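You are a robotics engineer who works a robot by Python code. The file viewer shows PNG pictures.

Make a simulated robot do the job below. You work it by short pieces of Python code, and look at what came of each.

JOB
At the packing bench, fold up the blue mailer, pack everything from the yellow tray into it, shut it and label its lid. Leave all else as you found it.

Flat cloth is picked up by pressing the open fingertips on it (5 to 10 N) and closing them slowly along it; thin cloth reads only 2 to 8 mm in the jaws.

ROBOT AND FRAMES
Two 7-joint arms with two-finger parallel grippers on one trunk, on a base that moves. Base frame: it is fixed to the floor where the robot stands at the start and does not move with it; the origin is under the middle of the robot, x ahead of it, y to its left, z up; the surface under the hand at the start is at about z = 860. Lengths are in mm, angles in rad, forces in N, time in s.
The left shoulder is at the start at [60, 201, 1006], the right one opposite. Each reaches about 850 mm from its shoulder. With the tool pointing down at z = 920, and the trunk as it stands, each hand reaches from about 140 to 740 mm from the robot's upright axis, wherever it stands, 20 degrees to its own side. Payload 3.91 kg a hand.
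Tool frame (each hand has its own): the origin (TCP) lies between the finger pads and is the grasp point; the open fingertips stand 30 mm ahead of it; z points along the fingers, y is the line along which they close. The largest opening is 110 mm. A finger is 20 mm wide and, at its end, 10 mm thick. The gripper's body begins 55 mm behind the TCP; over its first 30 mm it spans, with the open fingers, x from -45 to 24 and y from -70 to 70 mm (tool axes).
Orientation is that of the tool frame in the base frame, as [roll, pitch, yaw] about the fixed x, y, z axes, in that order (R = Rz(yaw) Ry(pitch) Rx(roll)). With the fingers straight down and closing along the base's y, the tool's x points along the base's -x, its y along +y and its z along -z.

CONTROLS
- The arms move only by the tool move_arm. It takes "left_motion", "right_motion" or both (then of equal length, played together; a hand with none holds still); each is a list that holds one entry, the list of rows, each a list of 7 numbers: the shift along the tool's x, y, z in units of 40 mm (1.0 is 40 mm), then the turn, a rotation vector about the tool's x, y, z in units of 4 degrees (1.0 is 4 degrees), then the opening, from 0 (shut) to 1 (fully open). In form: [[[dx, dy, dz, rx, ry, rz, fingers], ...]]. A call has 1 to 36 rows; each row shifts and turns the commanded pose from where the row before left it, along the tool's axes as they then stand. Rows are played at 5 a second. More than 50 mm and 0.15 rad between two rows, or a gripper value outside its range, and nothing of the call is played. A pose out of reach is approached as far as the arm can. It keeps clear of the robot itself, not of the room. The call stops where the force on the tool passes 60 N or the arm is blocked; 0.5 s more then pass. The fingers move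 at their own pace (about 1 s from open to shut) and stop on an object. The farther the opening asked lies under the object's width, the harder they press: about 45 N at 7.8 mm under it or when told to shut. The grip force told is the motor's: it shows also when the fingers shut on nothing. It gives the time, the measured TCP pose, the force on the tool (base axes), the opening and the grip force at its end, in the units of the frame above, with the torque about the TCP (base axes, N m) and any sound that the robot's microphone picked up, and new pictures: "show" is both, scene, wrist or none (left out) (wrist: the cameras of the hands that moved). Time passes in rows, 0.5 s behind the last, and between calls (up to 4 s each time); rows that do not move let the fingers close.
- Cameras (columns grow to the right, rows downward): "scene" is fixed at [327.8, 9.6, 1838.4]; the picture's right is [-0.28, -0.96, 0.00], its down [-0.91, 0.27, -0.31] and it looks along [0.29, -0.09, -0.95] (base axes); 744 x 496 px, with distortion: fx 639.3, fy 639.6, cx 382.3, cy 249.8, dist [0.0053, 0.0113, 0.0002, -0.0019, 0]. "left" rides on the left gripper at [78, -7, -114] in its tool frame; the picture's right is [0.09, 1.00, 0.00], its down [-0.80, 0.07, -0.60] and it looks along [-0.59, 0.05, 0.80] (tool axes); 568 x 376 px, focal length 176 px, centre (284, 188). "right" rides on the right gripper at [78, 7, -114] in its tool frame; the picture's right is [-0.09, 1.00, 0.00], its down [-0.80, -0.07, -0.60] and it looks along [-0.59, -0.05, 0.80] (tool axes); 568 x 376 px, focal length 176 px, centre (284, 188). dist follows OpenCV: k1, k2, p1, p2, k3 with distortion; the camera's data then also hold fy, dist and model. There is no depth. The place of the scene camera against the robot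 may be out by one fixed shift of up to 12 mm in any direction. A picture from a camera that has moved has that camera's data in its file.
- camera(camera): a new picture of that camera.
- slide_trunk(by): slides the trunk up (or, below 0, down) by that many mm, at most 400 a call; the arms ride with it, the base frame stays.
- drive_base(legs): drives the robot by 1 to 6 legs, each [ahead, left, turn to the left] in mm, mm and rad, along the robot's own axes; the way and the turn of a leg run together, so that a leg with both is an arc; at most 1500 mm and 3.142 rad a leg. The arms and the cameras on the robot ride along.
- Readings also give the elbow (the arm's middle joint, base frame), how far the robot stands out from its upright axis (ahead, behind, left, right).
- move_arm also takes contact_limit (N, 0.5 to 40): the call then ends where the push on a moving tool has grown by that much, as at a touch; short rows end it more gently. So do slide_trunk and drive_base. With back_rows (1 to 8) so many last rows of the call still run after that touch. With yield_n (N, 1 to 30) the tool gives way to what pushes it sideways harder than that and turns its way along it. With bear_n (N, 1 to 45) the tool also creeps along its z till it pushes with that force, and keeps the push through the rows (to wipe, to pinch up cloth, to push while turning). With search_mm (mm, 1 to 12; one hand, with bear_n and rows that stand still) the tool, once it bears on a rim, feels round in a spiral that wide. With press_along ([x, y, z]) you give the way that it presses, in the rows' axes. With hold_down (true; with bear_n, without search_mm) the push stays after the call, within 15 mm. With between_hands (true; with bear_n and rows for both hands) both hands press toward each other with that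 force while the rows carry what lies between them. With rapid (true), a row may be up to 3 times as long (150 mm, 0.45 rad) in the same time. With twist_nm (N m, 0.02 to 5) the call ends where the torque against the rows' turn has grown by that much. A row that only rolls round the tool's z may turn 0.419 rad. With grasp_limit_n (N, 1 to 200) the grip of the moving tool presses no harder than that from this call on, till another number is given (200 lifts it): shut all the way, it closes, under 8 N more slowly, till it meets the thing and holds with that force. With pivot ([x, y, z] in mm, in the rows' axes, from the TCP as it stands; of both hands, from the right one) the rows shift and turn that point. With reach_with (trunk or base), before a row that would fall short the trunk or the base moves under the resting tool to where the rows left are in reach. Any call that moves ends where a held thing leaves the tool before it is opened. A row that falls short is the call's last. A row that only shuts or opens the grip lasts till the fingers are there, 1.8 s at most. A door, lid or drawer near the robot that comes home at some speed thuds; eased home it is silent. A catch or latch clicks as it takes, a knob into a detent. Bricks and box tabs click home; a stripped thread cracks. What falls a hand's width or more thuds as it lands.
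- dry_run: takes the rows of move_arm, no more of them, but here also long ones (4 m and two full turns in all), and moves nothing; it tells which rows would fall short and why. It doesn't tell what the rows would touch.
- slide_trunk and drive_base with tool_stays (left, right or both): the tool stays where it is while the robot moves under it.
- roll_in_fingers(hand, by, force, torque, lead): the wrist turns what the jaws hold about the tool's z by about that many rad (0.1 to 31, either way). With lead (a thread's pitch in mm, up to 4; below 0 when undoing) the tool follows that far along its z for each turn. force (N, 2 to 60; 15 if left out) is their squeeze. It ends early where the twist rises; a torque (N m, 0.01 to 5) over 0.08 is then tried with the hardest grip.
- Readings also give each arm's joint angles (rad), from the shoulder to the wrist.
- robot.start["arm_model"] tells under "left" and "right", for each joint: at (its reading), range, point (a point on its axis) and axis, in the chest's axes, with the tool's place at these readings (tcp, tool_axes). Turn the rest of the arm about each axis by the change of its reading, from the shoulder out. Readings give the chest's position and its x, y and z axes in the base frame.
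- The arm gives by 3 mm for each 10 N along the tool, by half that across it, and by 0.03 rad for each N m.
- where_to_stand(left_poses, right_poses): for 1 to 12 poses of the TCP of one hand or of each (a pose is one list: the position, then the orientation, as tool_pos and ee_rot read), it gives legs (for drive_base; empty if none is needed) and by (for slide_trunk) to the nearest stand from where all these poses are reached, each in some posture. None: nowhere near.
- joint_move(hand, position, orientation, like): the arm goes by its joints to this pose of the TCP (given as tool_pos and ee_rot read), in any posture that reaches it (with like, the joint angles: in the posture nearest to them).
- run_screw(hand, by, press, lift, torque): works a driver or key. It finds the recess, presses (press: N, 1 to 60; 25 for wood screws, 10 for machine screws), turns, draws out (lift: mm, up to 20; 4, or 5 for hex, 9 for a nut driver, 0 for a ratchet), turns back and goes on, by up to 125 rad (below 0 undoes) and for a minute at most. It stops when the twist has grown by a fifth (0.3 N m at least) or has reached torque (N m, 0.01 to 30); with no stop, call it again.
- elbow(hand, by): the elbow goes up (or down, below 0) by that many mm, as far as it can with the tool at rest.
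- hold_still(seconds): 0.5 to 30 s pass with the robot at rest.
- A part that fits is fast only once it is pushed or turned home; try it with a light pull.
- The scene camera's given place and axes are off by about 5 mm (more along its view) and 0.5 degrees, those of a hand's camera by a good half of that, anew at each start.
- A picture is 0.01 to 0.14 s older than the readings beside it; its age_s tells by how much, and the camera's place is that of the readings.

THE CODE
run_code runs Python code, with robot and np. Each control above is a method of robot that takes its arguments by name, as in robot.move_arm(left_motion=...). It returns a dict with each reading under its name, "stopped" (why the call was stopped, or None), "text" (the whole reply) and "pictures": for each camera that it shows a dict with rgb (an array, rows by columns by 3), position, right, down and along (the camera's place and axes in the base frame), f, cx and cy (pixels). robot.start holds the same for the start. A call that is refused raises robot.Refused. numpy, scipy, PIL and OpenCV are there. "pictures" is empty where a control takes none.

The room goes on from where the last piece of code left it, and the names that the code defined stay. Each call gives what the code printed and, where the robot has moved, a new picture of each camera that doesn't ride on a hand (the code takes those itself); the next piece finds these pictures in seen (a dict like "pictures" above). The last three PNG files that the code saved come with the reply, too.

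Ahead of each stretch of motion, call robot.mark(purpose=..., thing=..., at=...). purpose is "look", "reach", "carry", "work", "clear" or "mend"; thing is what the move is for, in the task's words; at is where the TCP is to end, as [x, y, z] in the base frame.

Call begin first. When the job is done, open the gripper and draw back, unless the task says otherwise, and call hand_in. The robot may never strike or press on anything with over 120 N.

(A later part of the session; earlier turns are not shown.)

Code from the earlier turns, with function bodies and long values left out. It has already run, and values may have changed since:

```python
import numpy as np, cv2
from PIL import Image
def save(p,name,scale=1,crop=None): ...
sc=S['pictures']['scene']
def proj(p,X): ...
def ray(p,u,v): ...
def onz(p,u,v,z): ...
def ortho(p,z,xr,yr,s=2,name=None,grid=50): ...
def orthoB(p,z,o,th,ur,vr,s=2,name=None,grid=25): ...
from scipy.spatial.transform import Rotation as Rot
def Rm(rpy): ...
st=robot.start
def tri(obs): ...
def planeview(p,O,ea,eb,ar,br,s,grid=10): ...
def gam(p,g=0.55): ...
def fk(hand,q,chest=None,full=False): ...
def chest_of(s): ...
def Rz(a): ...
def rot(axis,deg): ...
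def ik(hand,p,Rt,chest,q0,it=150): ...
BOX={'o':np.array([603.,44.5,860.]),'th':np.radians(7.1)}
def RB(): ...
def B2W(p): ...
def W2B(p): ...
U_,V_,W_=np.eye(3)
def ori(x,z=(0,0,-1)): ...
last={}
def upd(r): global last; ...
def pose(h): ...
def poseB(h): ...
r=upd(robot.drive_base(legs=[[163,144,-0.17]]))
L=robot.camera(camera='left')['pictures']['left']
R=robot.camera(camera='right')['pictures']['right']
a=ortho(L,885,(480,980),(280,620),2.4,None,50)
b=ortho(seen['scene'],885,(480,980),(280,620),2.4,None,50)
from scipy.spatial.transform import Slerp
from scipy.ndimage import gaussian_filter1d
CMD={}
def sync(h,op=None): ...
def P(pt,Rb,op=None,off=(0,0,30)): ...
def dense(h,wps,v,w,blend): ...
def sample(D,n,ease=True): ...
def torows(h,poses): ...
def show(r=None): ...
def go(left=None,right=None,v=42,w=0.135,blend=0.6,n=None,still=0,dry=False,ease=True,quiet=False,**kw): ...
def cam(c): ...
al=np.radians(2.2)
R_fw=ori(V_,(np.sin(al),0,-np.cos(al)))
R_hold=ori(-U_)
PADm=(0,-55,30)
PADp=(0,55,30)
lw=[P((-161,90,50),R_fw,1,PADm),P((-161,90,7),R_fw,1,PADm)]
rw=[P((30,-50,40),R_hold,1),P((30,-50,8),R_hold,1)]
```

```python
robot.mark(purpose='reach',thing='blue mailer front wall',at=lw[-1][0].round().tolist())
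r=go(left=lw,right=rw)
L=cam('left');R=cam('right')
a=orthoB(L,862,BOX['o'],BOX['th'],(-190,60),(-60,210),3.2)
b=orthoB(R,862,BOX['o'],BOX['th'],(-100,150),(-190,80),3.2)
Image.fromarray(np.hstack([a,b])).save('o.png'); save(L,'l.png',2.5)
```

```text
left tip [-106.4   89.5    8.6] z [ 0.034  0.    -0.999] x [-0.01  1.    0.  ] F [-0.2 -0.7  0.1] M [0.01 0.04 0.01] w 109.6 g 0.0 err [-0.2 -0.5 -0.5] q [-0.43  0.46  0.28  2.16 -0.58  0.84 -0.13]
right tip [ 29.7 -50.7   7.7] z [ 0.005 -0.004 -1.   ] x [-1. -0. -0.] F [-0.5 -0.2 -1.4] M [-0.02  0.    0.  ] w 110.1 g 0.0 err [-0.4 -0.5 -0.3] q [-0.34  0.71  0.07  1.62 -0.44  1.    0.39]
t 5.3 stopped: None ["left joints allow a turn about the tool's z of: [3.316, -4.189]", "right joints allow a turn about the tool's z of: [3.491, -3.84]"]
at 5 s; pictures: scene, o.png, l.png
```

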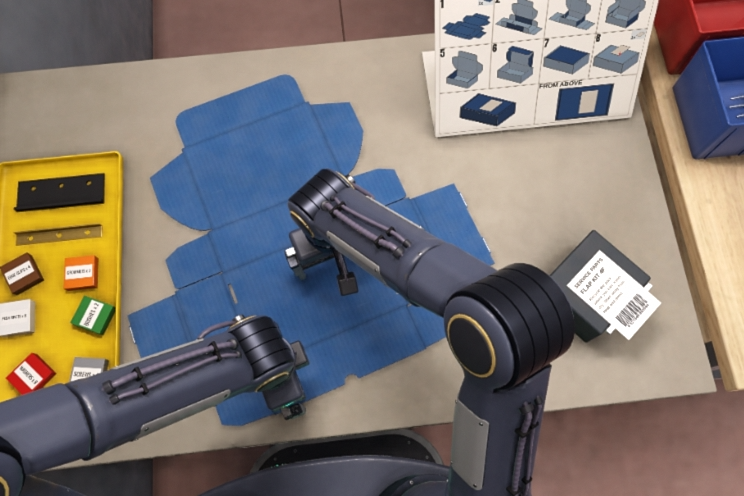

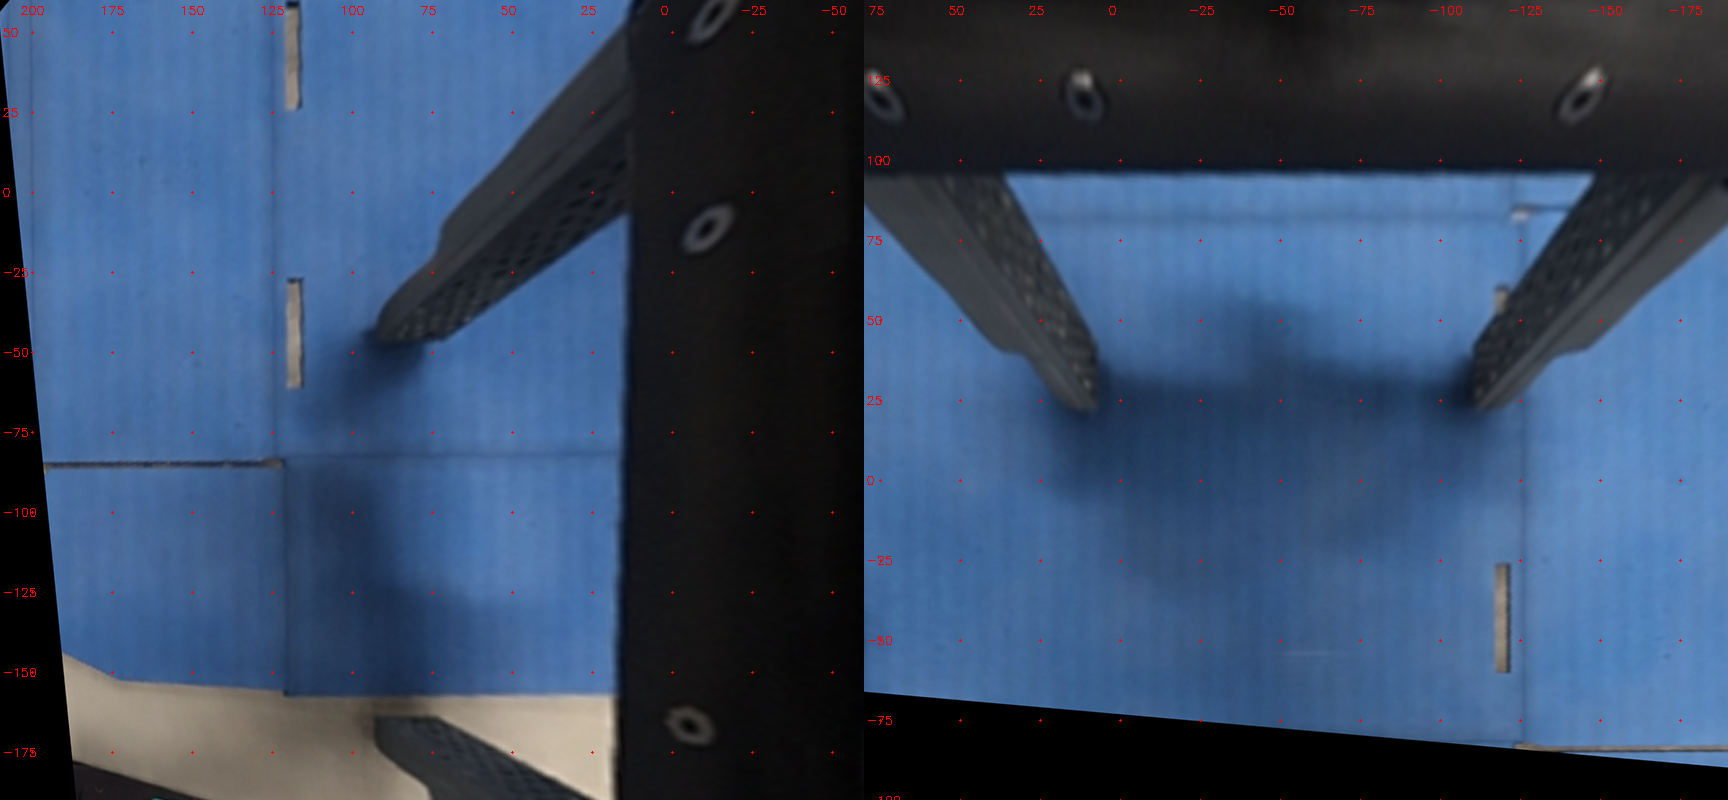

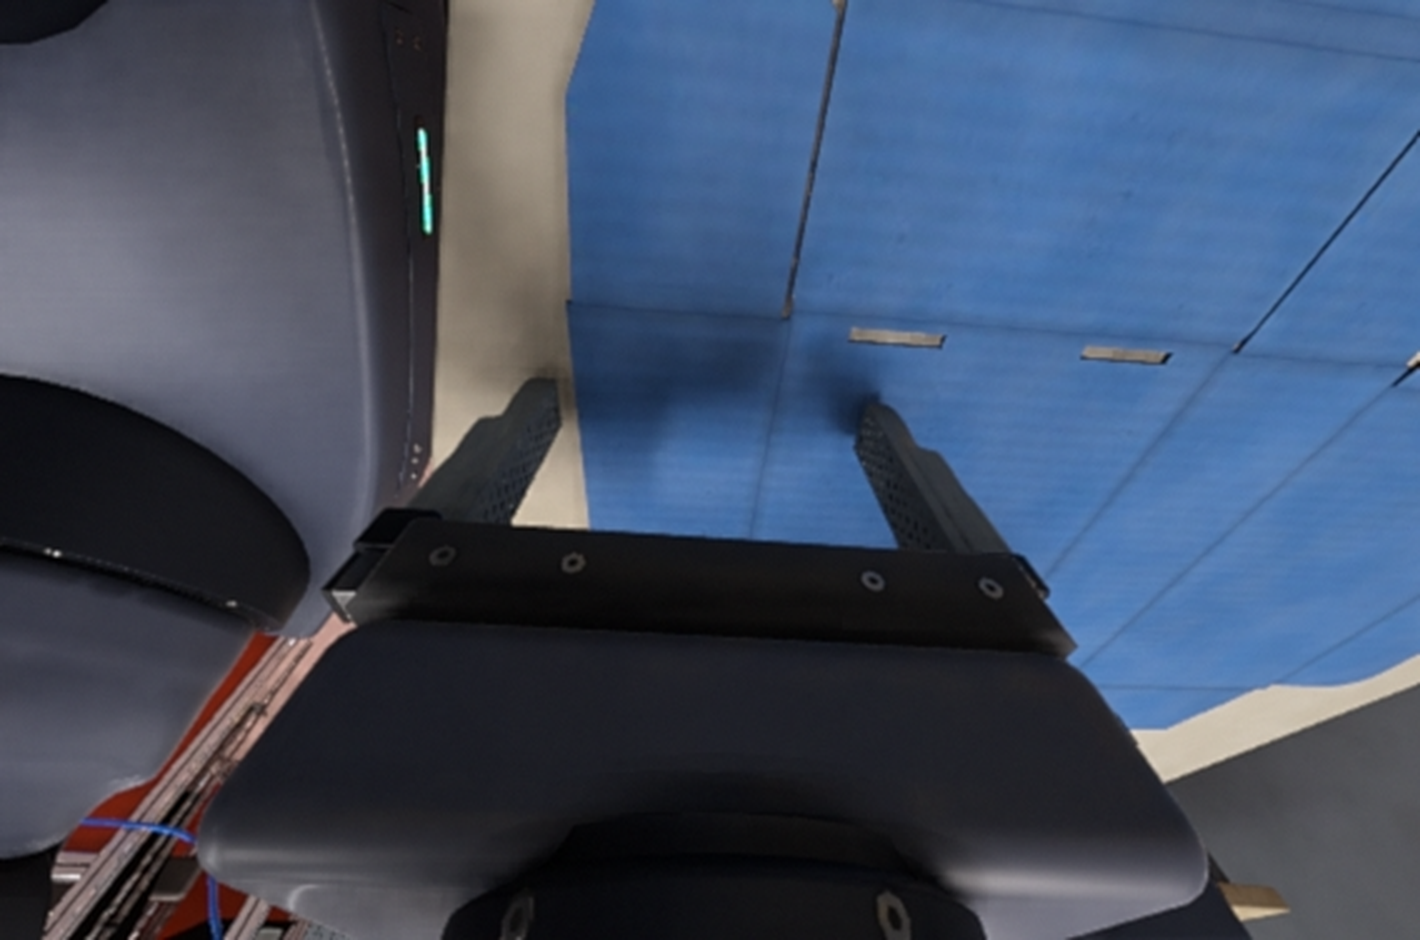

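```python
def stay(h,n,**kw):
    r=upd(robot.move_arm(**{h+'_motion':[[[0,0,0,0,0,0,CMD[h][2]]]*n]},**kw)); show(r); sync(h); return r
def rel(h,dB,Rb=None,op=None):
    p,Rt,o=CMD[h]; return (p+RB()@np.array(dB,float),Rt if Rb is None else RB()@Rb,op)
def tip(h,off=(0,0,30)):
    p,Rt=poseB(h); return p+Rt@np.array(off,float)
robot.mark(purpose='work',thing='blue mailer floor (hold down)',at=B2W([30,-50,32]).round().tolist())
r=go(right=[rel('right',(0,0,-4))],n=1,still=4,bear_n=18,hold_down=True)
robot.mark(purpose='reach',thing='blue mailer front wall',at=B2W([-106,90,32]).round().tolist())
r=go(left=[rel('left',(0,0,-9))],n=5,ease=False,contact_limit=2)
print(tip('left',PADm),tip('left',(0,-65,30)),tip('left',PADp),tip('right',PADm),tip('right',PADp))
```

```text
left tip [-106.6   89.4    8.5] z [ 0.034  0.    -0.999] x [-0.01  1.    0.  ] F [0.2 0.3 0.3] M [0.02 0.01 0.  ] w 109.6 g 0.0 err [-0.4 -0.6 -0.6] q [-0.43  0.47  0.28  2.16 -0.58  0.84 -0.13]
right tip [ 28.6 -49.7   2.7] z [ 0.004 -0.001 -1.   ] x [-1. -0. -0.] F [-2.4 -1.8 17.1] M [0.04 0.1  0.04] w 110.0 g 0.0 err [-1.5  0.3 -1.3] q [-0.34  0.72  0.07  1.62 -0.45  0.98  0.39]
t 6.5 stopped: None ["right joints allow a turn about the tool's z of: [3.491, -3.84]"]
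left tip [-108.1   90.2    3.2] z [ 0.032  0.    -1.   ] x [-0.01  1.    0.  ] F [1.4 0.9 0.6] M [ 0.03  0.08 -0.02] w 109.5 g 0.1 err [-1.9  0.2  3.1] q [-0.43  0.48  0.27  2.17 -0.59  0.81 -0.12]
right tip [ 28.5 -49.7   2.7] z [ 0.002 -0.001 -1.   ] x [-1. -0. -0.] F [-3.4 -1.8 17.4] M [0.02 0.12 0.04] w 110.0 g 0.1 err [0. 0. 0.] q [-0.34  0.72  0.07  1.62 -0.44  0.98  0.39]
t 8.1 stopped: stopped in row 5 (left hand): the force on the tool changed by as much as was asked; the commanded pose now lies on the row's line, as far along as the tool got ["left joints allow a turn about the tool's z of: [3.316, -4.189]", "stopped in row 5 (left hand): the force on the tool changed by as much as was asked; the commanded pose now lies on the row's line, as far along as the tool got"]
[-163.11489927   89.88970715    1.47766328] [-173.10976961   89.83688081    1.16178929] [-53.17132559  90.47079693   4.95227711] [  28.68233814 -104.71810648    2.73266115] [28.38829849  5.2814812   2.66746939]
at 8 s; pictures: scene
```

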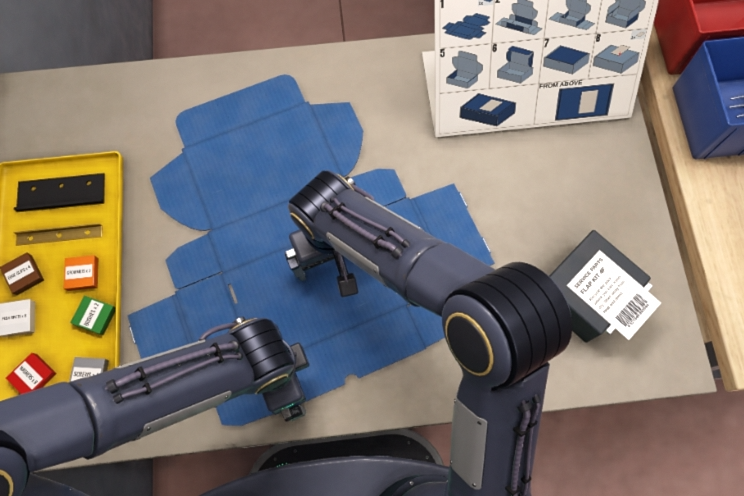

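```python
BOX['o'][2]=861.1
r=go(left=[rel('left',(9,0,-0.5))],n=7,ease=False,contact_limit=3.5)
print(tip('left',PADm),tip('left',(0,-65,30)))
L=cam('left'); save(gam(L,0.8),'l.png',8,(170,110,290,200))
```

```text
left tip [-107.7   89.8    2.1] z [ 0.032  0.    -1.   ] x [-0.  1. -0.] F [ 0.4 -1.3  0.8] M [-0.    0.04  0.02] w 109.5 g 0.1 err [-8.5 -0.4  0.5] q [-0.43  0.48  0.27  2.17 -0.59  0.81 -0.12]
right tip [ 28.5 -49.7   1.6] z [ 0.002 -0.001 -1.   ] x [-1. -0. -0.] F [-3.4 -1.7 17.2] M [0.04 0.15 0.04] w 110.0 g 0.0 err [0. 0. 0.] q [-0.34  0.72  0.07  1.62 -0.44  0.98  0.39]
t 9.2 stopped: stopped in row 3 (left hand): the force on the tool changed by as much as was asked; the commanded pose now lies on the row's line, as far along as the tool got ["left joints allow a turn about the tool's z of: [3.316, -4.189]", "stopped in row 3 (left hand): the force on the tool changed by as much as was asked; the commanded pose now lies on the row's line, as far along as the tool got"]
[-162.65642725   89.69228041    0.37766328] [-1.72651411e+02  8.96694389e+01  6.17892928e-02]
at 9 s; pictures: scene, l.png
```

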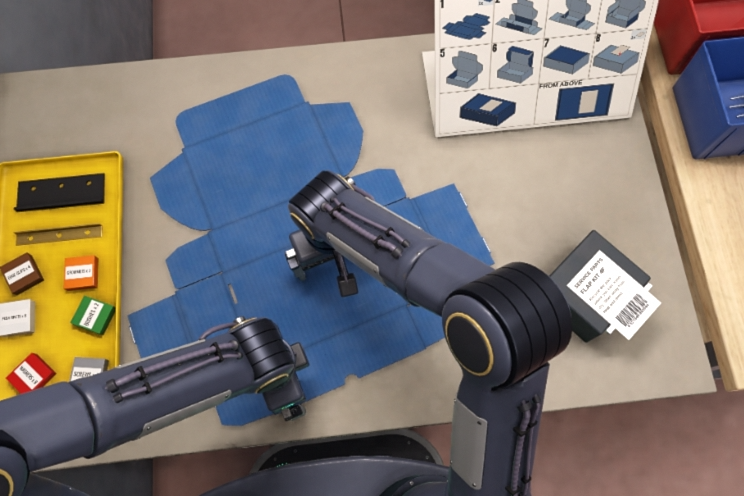

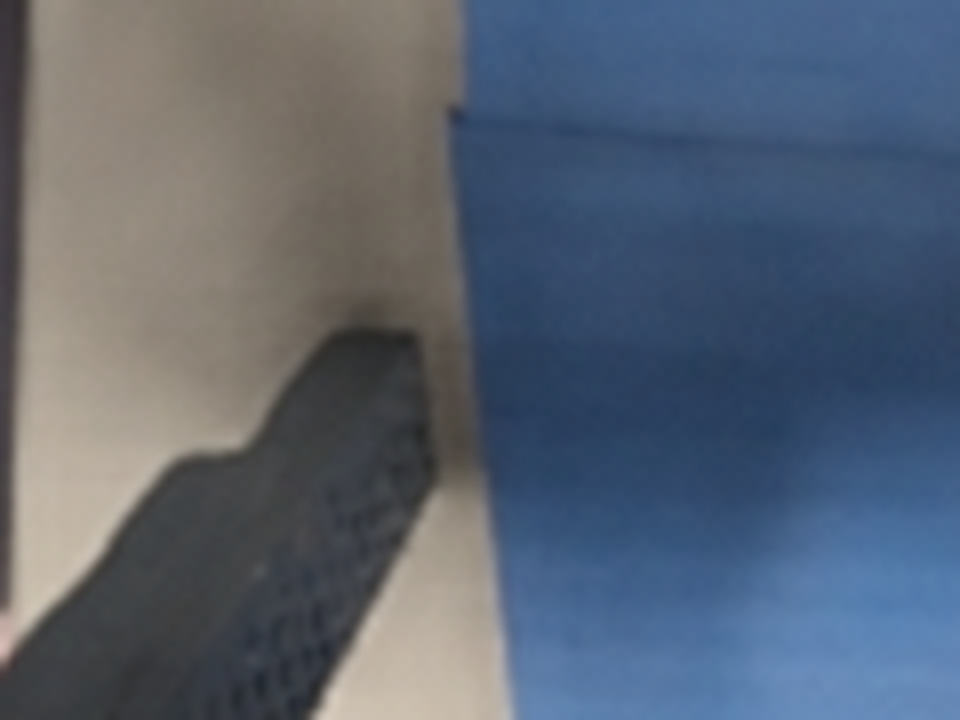

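```python
r=go(left=[rel('left',(6.5,0,0.3))],n=3,ease=False,still=2)
print(tip('left',PADm),tip('left',(0,-65,30)))
L=cam('left'); save(gam(L,0.8),'l.png',8,(170,110,290,200))
```

```text
left tip [-101.2   89.2    1.5] z [ 0.034 -0.002 -0.999] x [-0.  1. -0.] F [-2.7 -0.4  1.8] M [-0.01  0.2   0.06] w 109.6 g 0.1 err [-0.1 -0.6 -0.9] q [-0.42  0.48  0.27  2.16 -0.6   0.81 -0.14]
right tip [ 28.6 -49.7   1.6] z [ 0.004 -0.001 -1.   ] x [-1. -0. -0.] F [-1.7 -1.8 18.8] M [0.02 0.17 0.02] w 110.0 g 0.0 err [0. 0. 0.] q [-0.34  0.72  0.07  1.62 -0.45  0.98  0.39]
t 10.2 stopped: None ["left joints allow a turn about the tool's z of: [3.316, -4.189]"]
[-156.21708455   89.03618215   -0.33025941] [-166.21141512   89.01267037   -0.6661221 ]
at 10 s; pictures: scene, l.png
```

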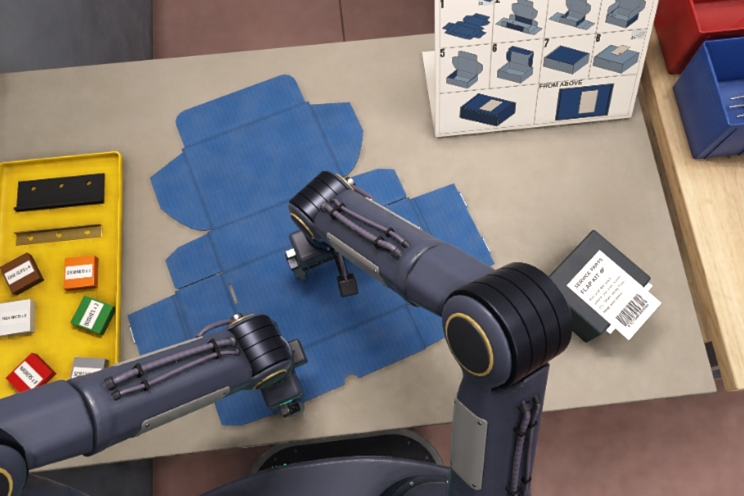

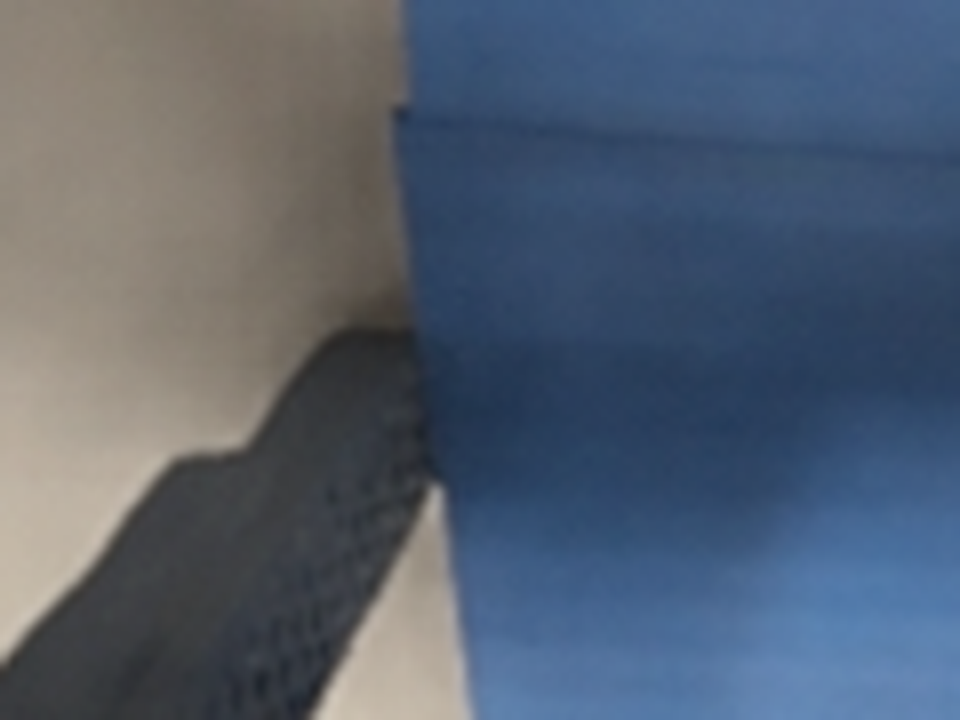

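```python
def play(paths,still=0,**kw):
    "paths: {hand:[poses]} played as given"
    PS={h:[(p,Rt,CMD[h][2] if o is None else o) for p,Rt,o in x] for h,x in paths.items()}
    for h in PS: PS[h]+=[PS[h][-1]]*still
    r=upd(robot.move_arm(**{h+'_motion':[torows(h,PS[h])] for h in PS},**kw))
    for h in PS: CMD[h]=list(PS[h][-1])
    show(r)
    if r['stopped'] or 'bear_n' in kw or 'yield_n' in kw:
        for h in PS: sync(h)
    return r
angs=[0,0,2,6,12,19,26,33,40,46,50]
ps=[rel('left',(75.2*(1-np.cos(np.radians(a))),0,75.2*np.sin(np.radians(a)))) for a in angs]
robot.mark(purpose='work',thing='blue mailer front wall',at=ps[-1][0].round().tolist())
r=play({'left':ps},bear_n=5,press_along=[0,0.96,0.28])
print(tip('left',PADm))
L=cam('left'); save(gam(L,0.8),'l.png',2.5)
```

```text
left tip [-64.4  88.8  57.1] z [ 0.039 -0.006 -0.999] x [-0.    1.   -0.01] F [-0.2  0.1  0. ] M [ 0.02 -0.   -0.01] w 109.6 g 0.1 err [ 9.7 -0.8 -2.9] q [-0.36  0.39  0.3   2.01 -0.5   1.01 -0.31]
right tip [ 29.2 -50.4   1.2] z [ 0.007 -0.002 -1.   ] x [-1.    0.   -0.01] F [-1.  -1.7 18.7] M [-0.01  0.12 -0.16] w 110.0 g 0.0 err [ 0.5 -0.7 -0.4] q [-0.34  0.72  0.06  1.62 -0.44  0.98  0.39]
t 12.9 stopped: None ["left joints allow a turn about the tool's z of: [3.316, -4.712]"]
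[-119.4042535    88.62174388   55.00084682]
at 13 s; pictures: scene, l.png
```

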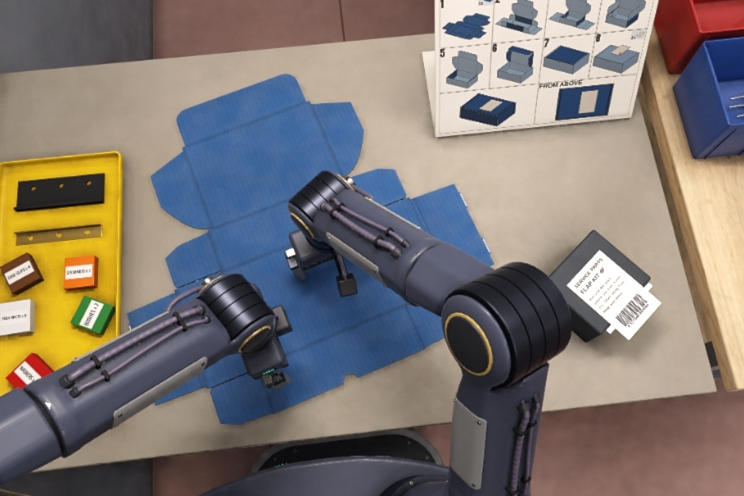

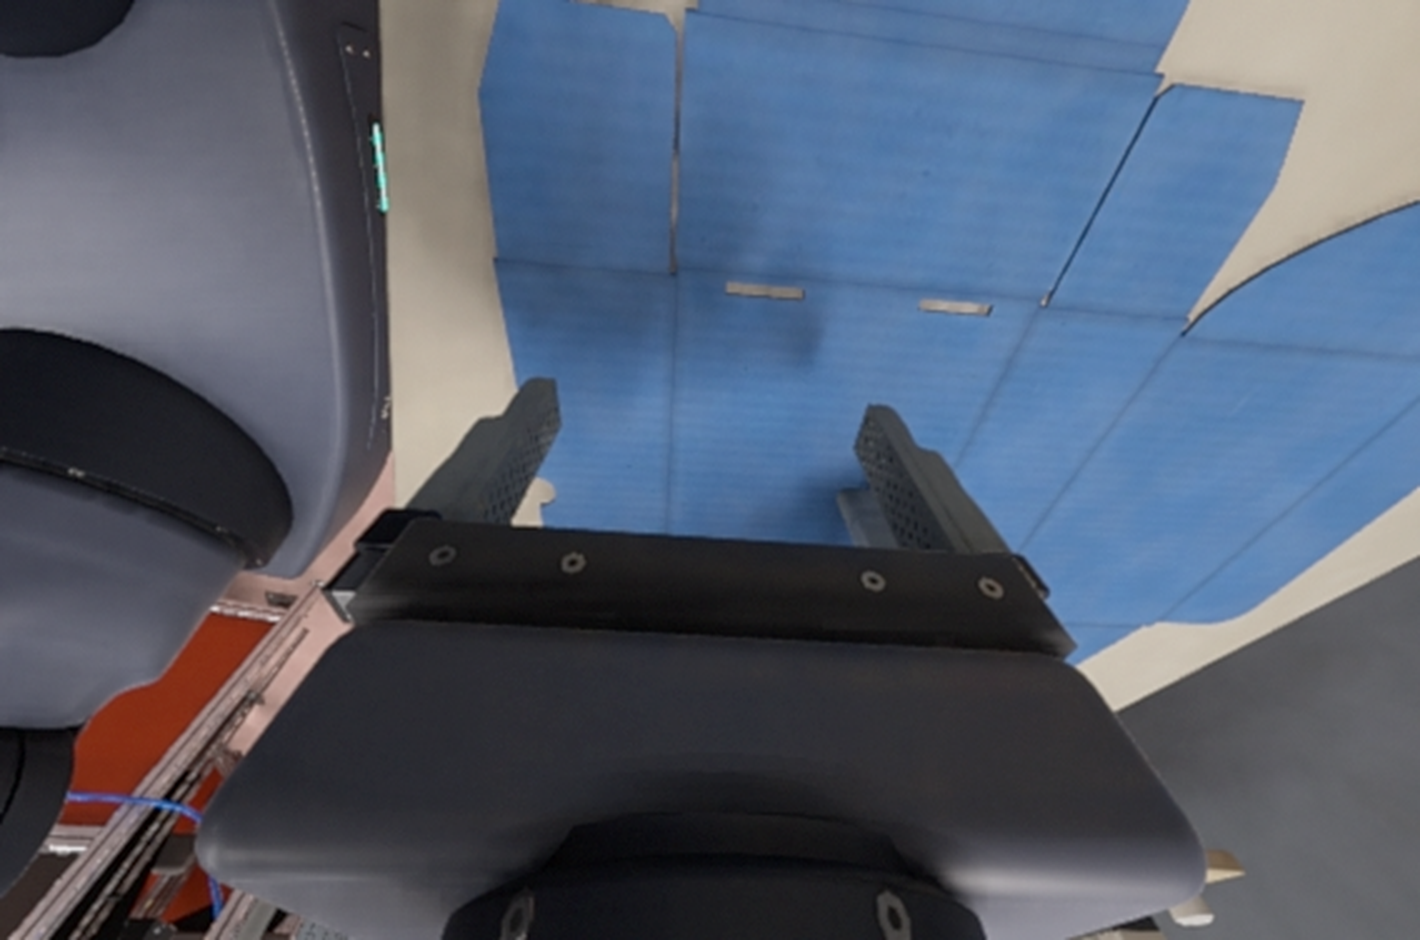

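```python
ANG=dict(F=0,B=0,FL=0,FR=0,BL=0,BR=0,SL=0,SR=0,PL=0,PR=0,IL=0,IR=0,LID=0,WL=0,WR=0,T=0)
HW=1.0
def hinge(pt,ax,deg):
    T=np.eye(4); Rr_=rot(ax,deg); T[:3,:3]=Rr_; pt=np.array([pt[0],pt[1],HW]); T[:3,3]=pt-Rr_@pt; return T
def frames(A):
    T={'floor':np.eye(4)}
    T['F']=hinge((-81,0),V_,A['F']); T['B']=hinge((81,0),-V_,A['B'])
    T['LID']=T['B']@hinge((156.5,0),-V_,A['LID']); T['T']=T['LID']@hinge((315,0),-V_,A['T'])
    for s,n in ((1,'L'),(-1,'R')):
        T['F'+n]=T['F']@hinge((0,123*s),s*U_,A['F'+n]); T['B'+n]=T['B']@hinge((0,123*s),s*U_,A['B'+n])
        T['S'+n]=hinge((0,125.5*s),s*U_,A['S'+n]); T['P'+n]=T['S'+n]@hinge((0,201*s),s*U_,A['P'+n]); T['I'+n]=T['P'+n]@hinge((0,208*s),s*U_,A['I'+n])
        T['W'+n]=T['LID']@hinge((0,114.5*s),s*U_,A['W'+n])
    return T
POLY={'floor':[(-81,-125.5),(-81,125.5),(81,125.5),(81,-125.5)],
'F':[(-81,-123),(-156,-123),(-156,-11),(-148.5,-8),(-145.5,0),(-148.5,8),(-156,11),(-156,123),(-81,123)],
'B':[(81,-123),(156.5,-123),(156.5,123),(81,123)],
'LID':[(156.5,-114.5),(315,-114.5),(315,114.5),(156.5,114.5)],
'T':[(315,-109),(360,-109),(376,-103),(383.5,-87),(383.5,87),(376,103),(360,109),(315,109)]}
for s,n in ((1,'L'),(-1,'R')):
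    ear=[(85,123),(85,195),(89,199.5),(138,199.5),(150,175),(153.5,123)]
    POLY['B'+n]=[(a,s*b) for a,b in ear]; POLY['F'+n]=[(-a,s*b) for a,b in ear]
    POLY['S'+n]=[(-82,s*125.5),(-82,s*201),(82,s*201),(82,s*125.5)]
    POLY['P'+n]=[(-78.5,s*201),(-78.5,s*208),(78.5,s*208),(78.5,s*201)]
    POLY['I'+n]=[(a,s*b) for a,b in [(-78.5,208),(-76,280.3),(-58,280.3),(-57,283.5),(-29,283.5),(-28,280.3),(28,280.3),(29,283.5),(57,283.5),(58,280.3),(76,280.3),(78.5,208)]]
    POLY['W'+n]=[(a,s*b) for a,b in [(159.5,114.5),(161,125),(167,138),(178,151),(197,165),(225,180),(286,180),(308.5,114.5)]]
def mp(name,a,b,A=None,dw=0):
    "blank point (flat coordinates) -> box frame"
    return (frames(A or ANG)[name]@np.array([a,b,HW+dw,1]))[:3]
def overlay(p,A=None,scale=2.5,crop=None,name=None,g=0.85,only=None):
    A=A or ANG; T=frames(A); im=gam(p,g)['rgb']
    x0,y0=(crop[0],crop[1]) if crop else (0,0)
    if crop: im=im[crop[1]:crop[3],crop[0]:crop[2]]
    im=np.array(Image.fromarray(im).resize((int(im.shape[1]*scale),int(im.shape[0]*scale)),Image.LANCZOS))
    polys=[(k,v) for k,v in POLY.items() if only is None or k in only]+[('floor',[(a*26,s*116.5),(a*61,s*116.5),(a*61,s*122),(a*26,s*122)]) for a in (1,-1) for s in (1,-1)]
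    for k,poly in polys:
        X=B2W(np.array([(T[k]@np.array([a,b,HW,1]))[:3] for a,b in poly]))
        for a,b in zip(X,np.roll(X,-1,0)):
            m=max(2,int(np.linalg.norm(a-b)/3)+1); S=np.linspace(a,b,m); S=S[((S-p['position'])@p['along'])>10]
            if len(S)==0: continue
            for u,v in (proj(p,S)+0.5-[x0,y0])*scale-0.5:
                if 0<=u<im.shape[1] and 0<=v<im.shape[0]: cv2.circle(im,(int(round(u)),int(round(v))),1,(255,40,0),-1)
    if name: Image.fromarray(im).save(name)
    return im
sc=cam('scene')
overlay(L,name='l.png'); overlay(sc,scale=3.5,crop=(110,60,510,440),name='s.png')
R=cam('right'); overlay(R,name='r.png')
print(ray(L,497/2.5,259/2.5)@RB(), W2B(L['position']))
```

```text
[-0.34792665 -0.21342837 -0.91290491] [-77.65769585 169.39755688 199.5       ]
at 13 s; pictures: l.png, s.png, r.png
```

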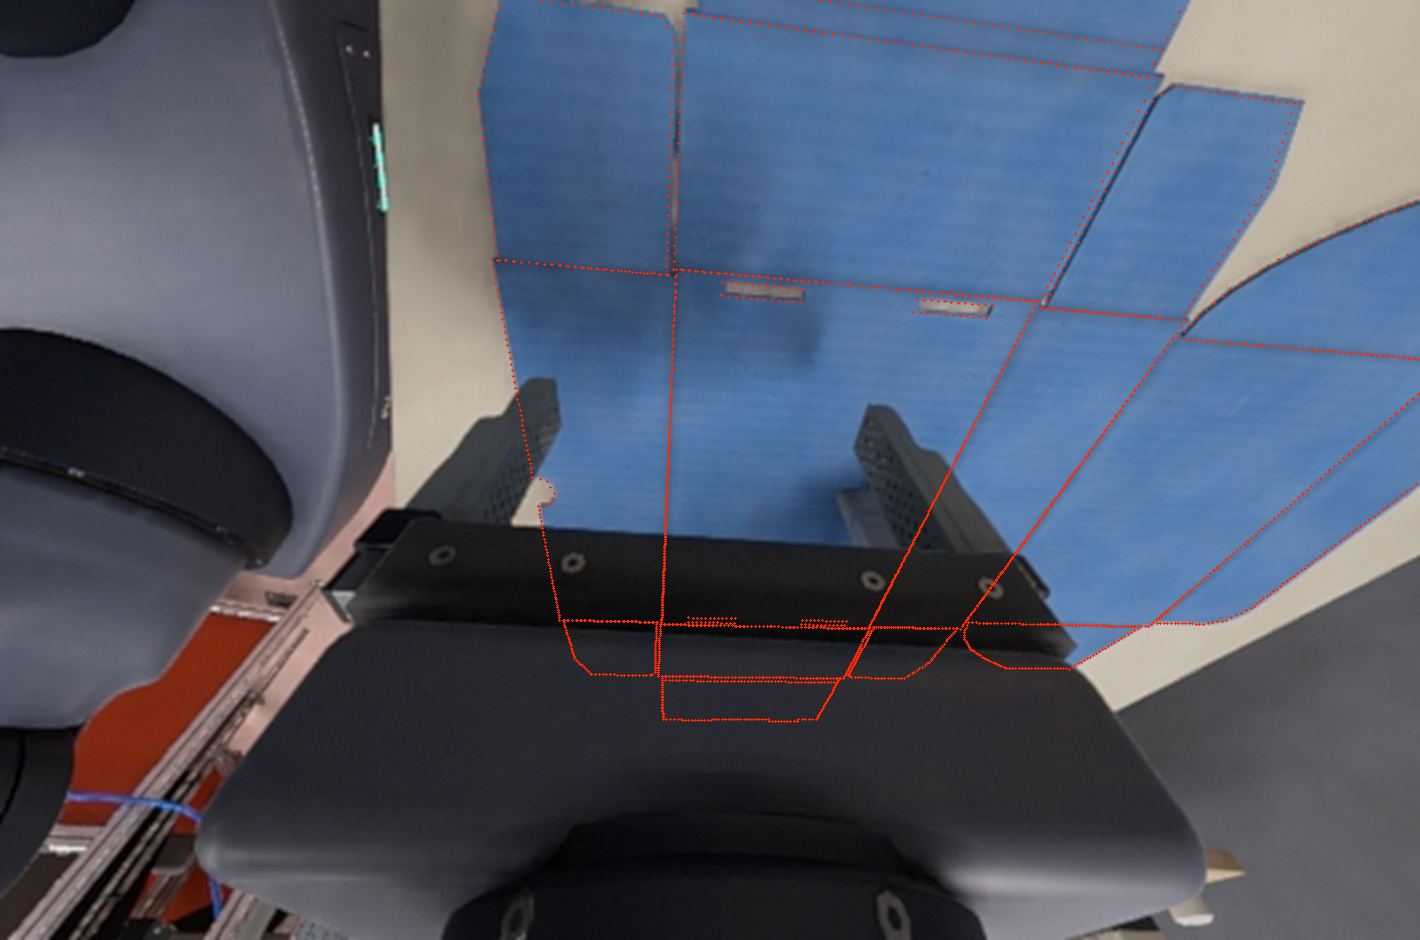

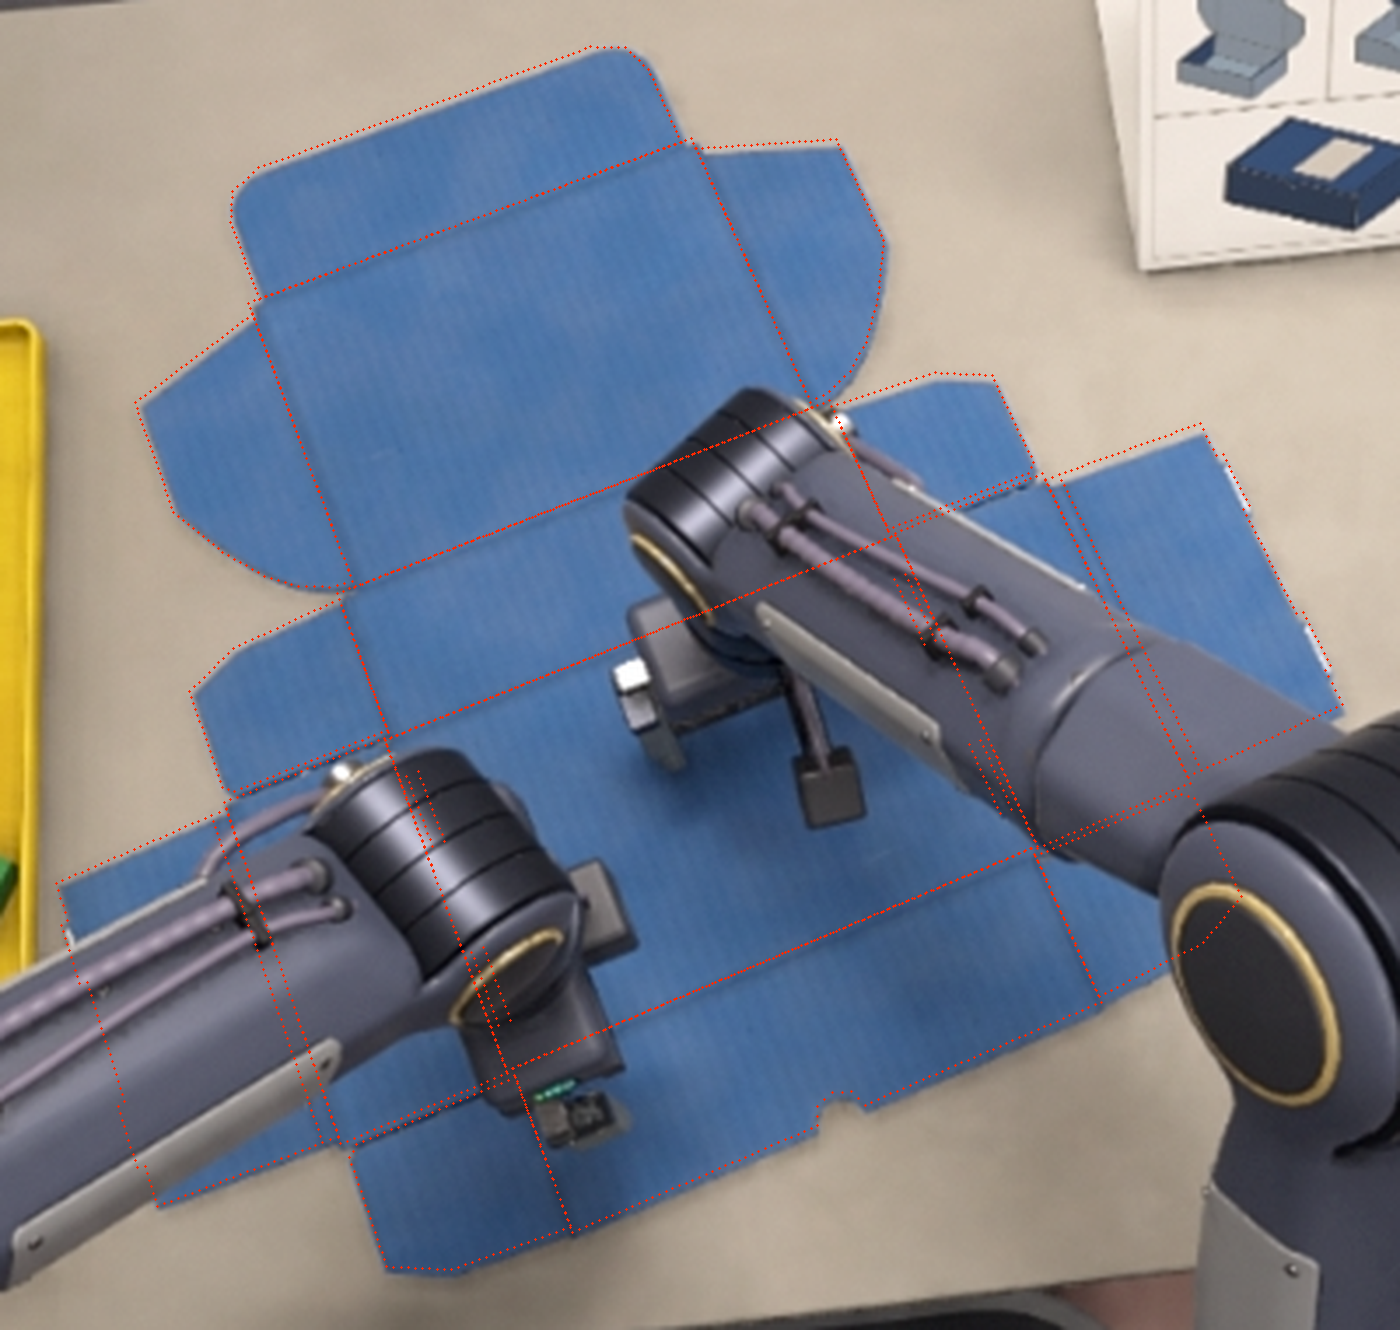

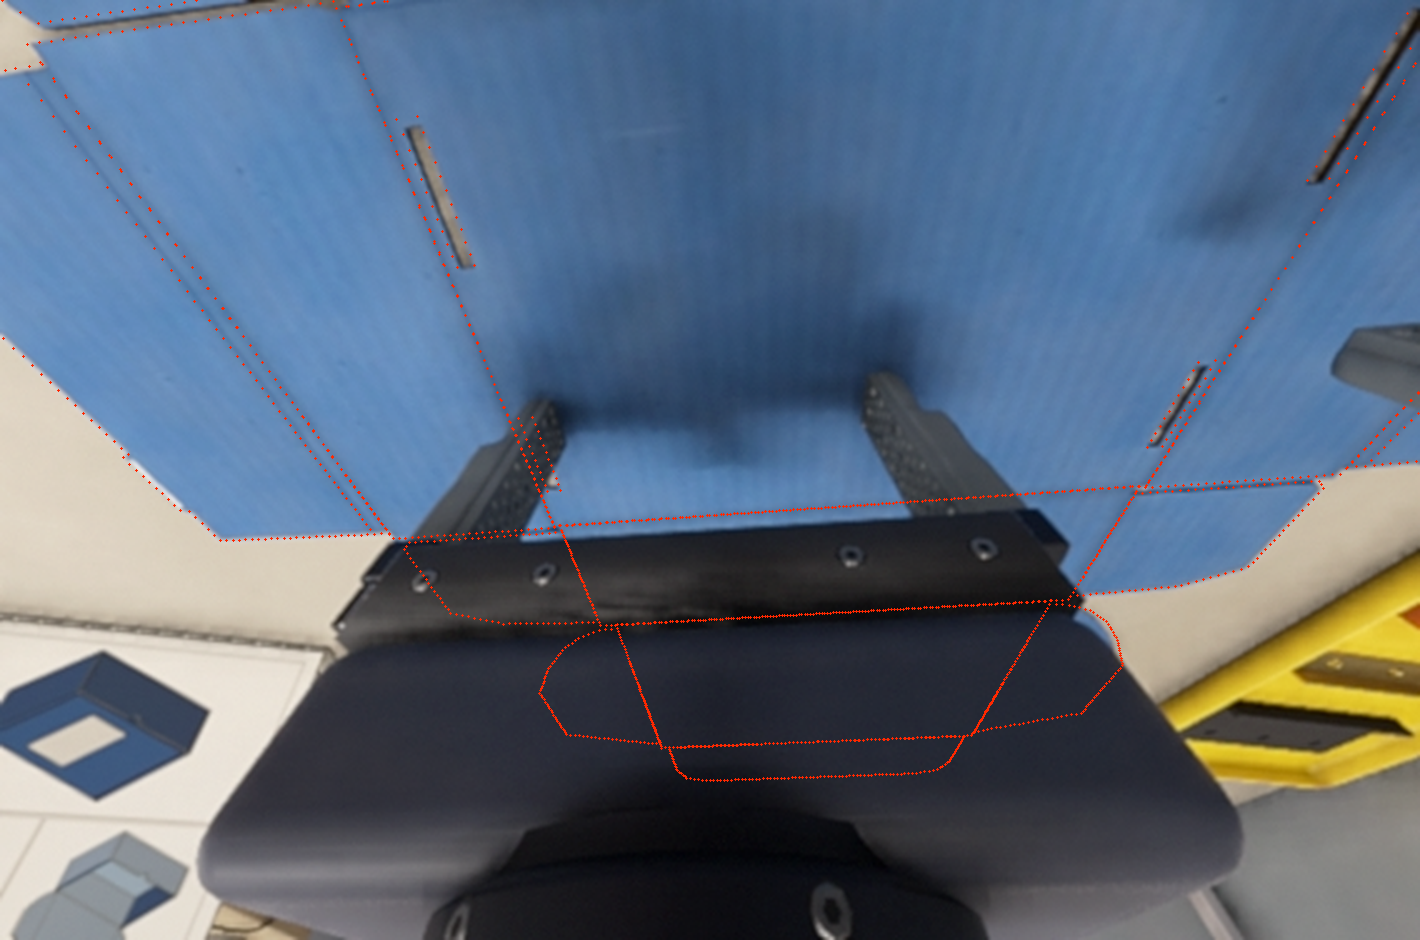

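```python
robot.mark(purpose='mend',thing='blue mailer front wall',at=B2W([-98,60,31]).round().tolist())
r=stay('right',3,bear_n=35,hold_down=True)
al=np.radians(1.3); R_fw=ori(V_,(np.sin(al),0,-np.cos(al)))
r=go(left=[P((-159,60,15),R_fw,1,PADm),P((-159,60,3),R_fw,1,PADm)],blend=0.3,v=30)
r=play({'left':[P((-158,60,0.3),R_fw,1,PADm),P((-156,60,-0.2),R_fw,1,PADm),P((-154,60,-0.3),R_fw,1,PADm),P((-152.5,60,-0.5),R_fw,1,PADm)]},still=2)
print(tip('left',PADm),tip('left',(0,-65,30)),tip('left',PADp))
L=cam('left'); save(gam(L,0.8),'l.png',8,(170,110,290,200))
```

```text
left tip [-65.8  90.7  56.3] z [ 0.041 -0.006 -0.999] x [-0.    1.   -0.01] F [-0.8  0.5 -0.2] M [0.02 0.05 0.01] w 109.6 g 0.0 err [-1.4  1.9 -0.8] q [-0.36  0.39  0.3   2.01 -0.5   1.   -0.31]
right tip [ 29.1 -50.4   1.1] z [ 0.008 -0.002 -1.   ] x [-1.    0.   -0.01] F [-3.2 -2.  34. ] M [ 0.    0.26 -0.12] w 110.0 g 0.2 err [ 0.4 -0.7 -0.5] q [-0.34  0.72  0.06  1.62 -0.45  0.98  0.39]
t 13.7 stopped: None ["right joints allow a turn about the tool's z of: [3.491, -3.84]"]
left tip [-103.    62.2    3.4] z [ 0.029  0.001 -1.   ] x [0. 1. 0.] F [ 0.2 -1.  -0.1] M [-0.01 -0.02  0.  ] w 109.6 g 0.0 err [ 0.8  2.2 -0.8] q [-0.47  0.55  0.28  2.08 -0.58  0.85 -0.11]
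right tip [ 29.2 -50.4   1.1] z [ 0.008 -0.002 -1.   ] x [-1.    0.   -0.01] F [-4.1 -1.9 34.7] M [-0.01  0.21 -0.19] w 110.0 g 0.1 err [ 0.1 -0.   0. ] q [-0.34  0.72  0.06  1.62 -0.44  0.98  0.39]
t 15.6 stopped: None ["left joints allow a turn about the tool's z of: [3.316, -4.363]"]
left tip [-99.7  61.9  -0.3] z [ 0.025  0.002 -1.   ] x [0. 1. 0.] F [-6.1  0.3  2.7] M [-0.03  0.05 -0.02] w 109.6 g 0.1 err [-2.2  1.9 -1. ] q [-0.46  0.56  0.27  2.08 -0.59  0.85 -0.12]
right tip [ 29.2 -50.4   1.1] z [ 0.011 -0.    -1.   ] x [-1.    0.   -0.01] F [-3.3 -1.9 33.2] M [ 0.    0.25 -0.1 ] w 110.0 g 0.0 err [0. 0. 0.] q [-0.34  0.73  0.06  1.62 -0.45  0.98  0.39]
t 16.9 stopped: None ["left joints allow a turn about the tool's z of: [3.316, -4.538]"]
[-154.66550976   62.20514073   -1.6433254 ] [-164.6623725    62.25276513   -1.88922666] [-44.70001971  61.68127229   1.06158841]
at 17 s; pictures: scene, l.png
```

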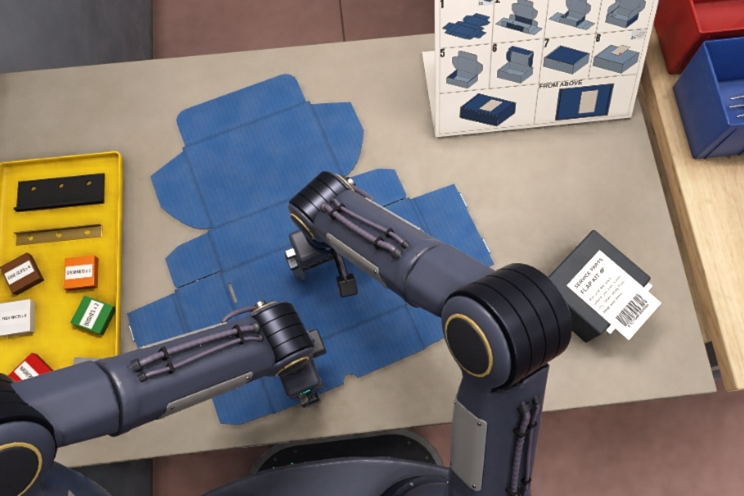

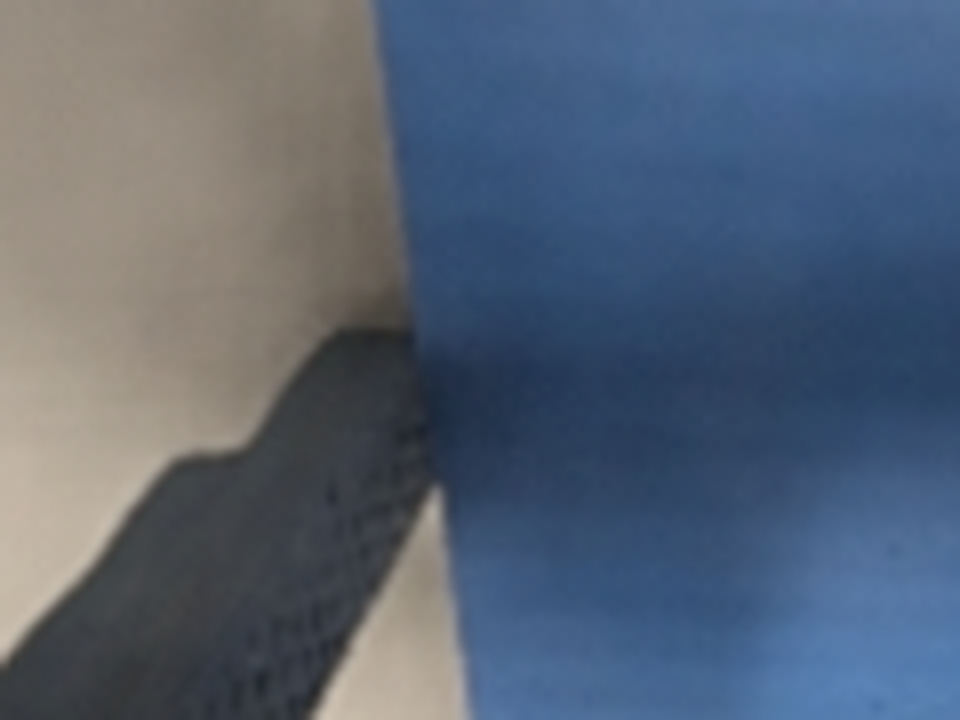

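```python
al=np.radians(2.3); R_fw=ori(V_,(np.sin(al),0,-np.cos(al)))
r=play({'left':[P((-151.8,60,-1.6),R_fw,1,PADm),P((-151.2,60,-2.5),R_fw,1,PADm)]},still=2)
print(tip('left',PADm),tip('left',(0,-65,30)),tip('left',PADp))
```

```text
left tip [-99.7  61.9  -0.3] z [ 0.025  0.004 -1.   ] x [0. 1. 0.] F [-7.2 -0.7  6. ] M [-0.07  0.32  0.04] w 109.6 g 0.1 err [-3.   1.8  0. ] q [-0.46  0.56  0.27  2.07 -0.59  0.85 -0.12]
right tip [ 29.2 -50.4   1.1] z [ 0.011 -0.    -1.   ] x [-1.    0.   -0.01] F [-3.1 -1.8 34. ] M [-0.03  0.22 -0.1 ] w 110.0 g 0.0 err [0. 0. 0.] q [-0.34  0.73  0.06  1.61 -0.45  0.98  0.39]
t 17.8 stopped: None ["left joints allow a turn about the tool's z of: [3.316, -4.363]"]
[-154.67757436   62.16859332   -1.64313734] [-164.67443478   62.21670952   -1.88903712] [-44.71210981  61.63931513   1.06176024]
at 18 s; pictures: scene
```

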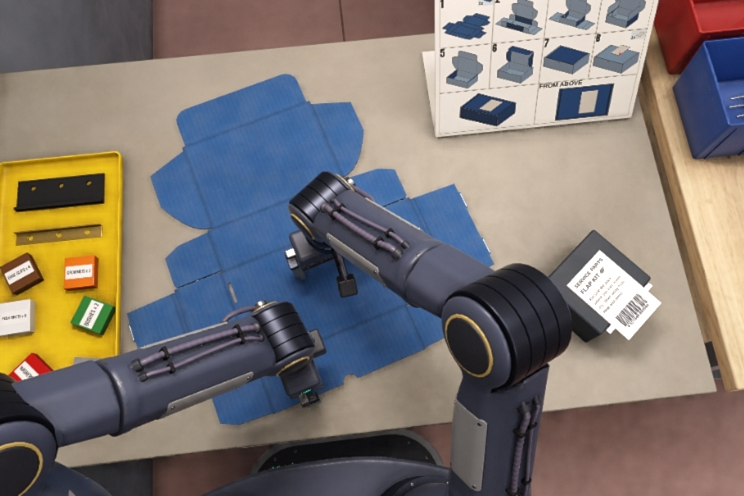

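```python
def arcF(a,extra=0,Lw=75.2): 
    a=np.radians(a); return np.array([Lw-(Lw-extra)*np.cos(a),0,(Lw-extra)*np.sin(a)])
ps=[rel('left',(1,0,-1))]+[rel('left',arcF(a,1.3)+[0,0,k]) for a,k in ((3,0),(10,0.5),(19,1),(27,1),(32,1))]
robot.mark(purpose='work',thing='blue mailer front wall',at=ps[-1][0].round().tolist())
r=play({'left':ps},still=2)
print(tip('left',PADm))
L=cam('left'); overlay(L,dict(ANG,F=32),name='l.png',only=['F','FL','floor'])
```

```text
left tip [-88.3  62.1  38.3] z [ 0.025  0.011 -1.   ] x [0.01 1.   0.01] F [-8.5  1.5  0. ] M [ 0.04  0.25 -0.08] w 109.6 g 0.4 err [-4.1  1.8 -1.5] q [-0.44  0.49  0.3   2.   -0.52  0.98 -0.21]
right tip [ 30.4 -48.1   2.5] z [ 0.013  0.    -1.   ] x [-1.    0.01 -0.01] F [-1.5 -2.2 34.4] M [-0.05  0.23 -0.32] w 109.9 g 0.1 err [1.1 2.3 1.4] q [-0.34  0.73  0.06  1.61 -0.45  0.98  0.39]
t 19.5 stopped: None ["left joints allow a turn about the tool's z of: [3.316, -4.189]"]
[-143.28951937   62.43479914   36.95850817]
at 20 s; pictures: scene, l.png
```

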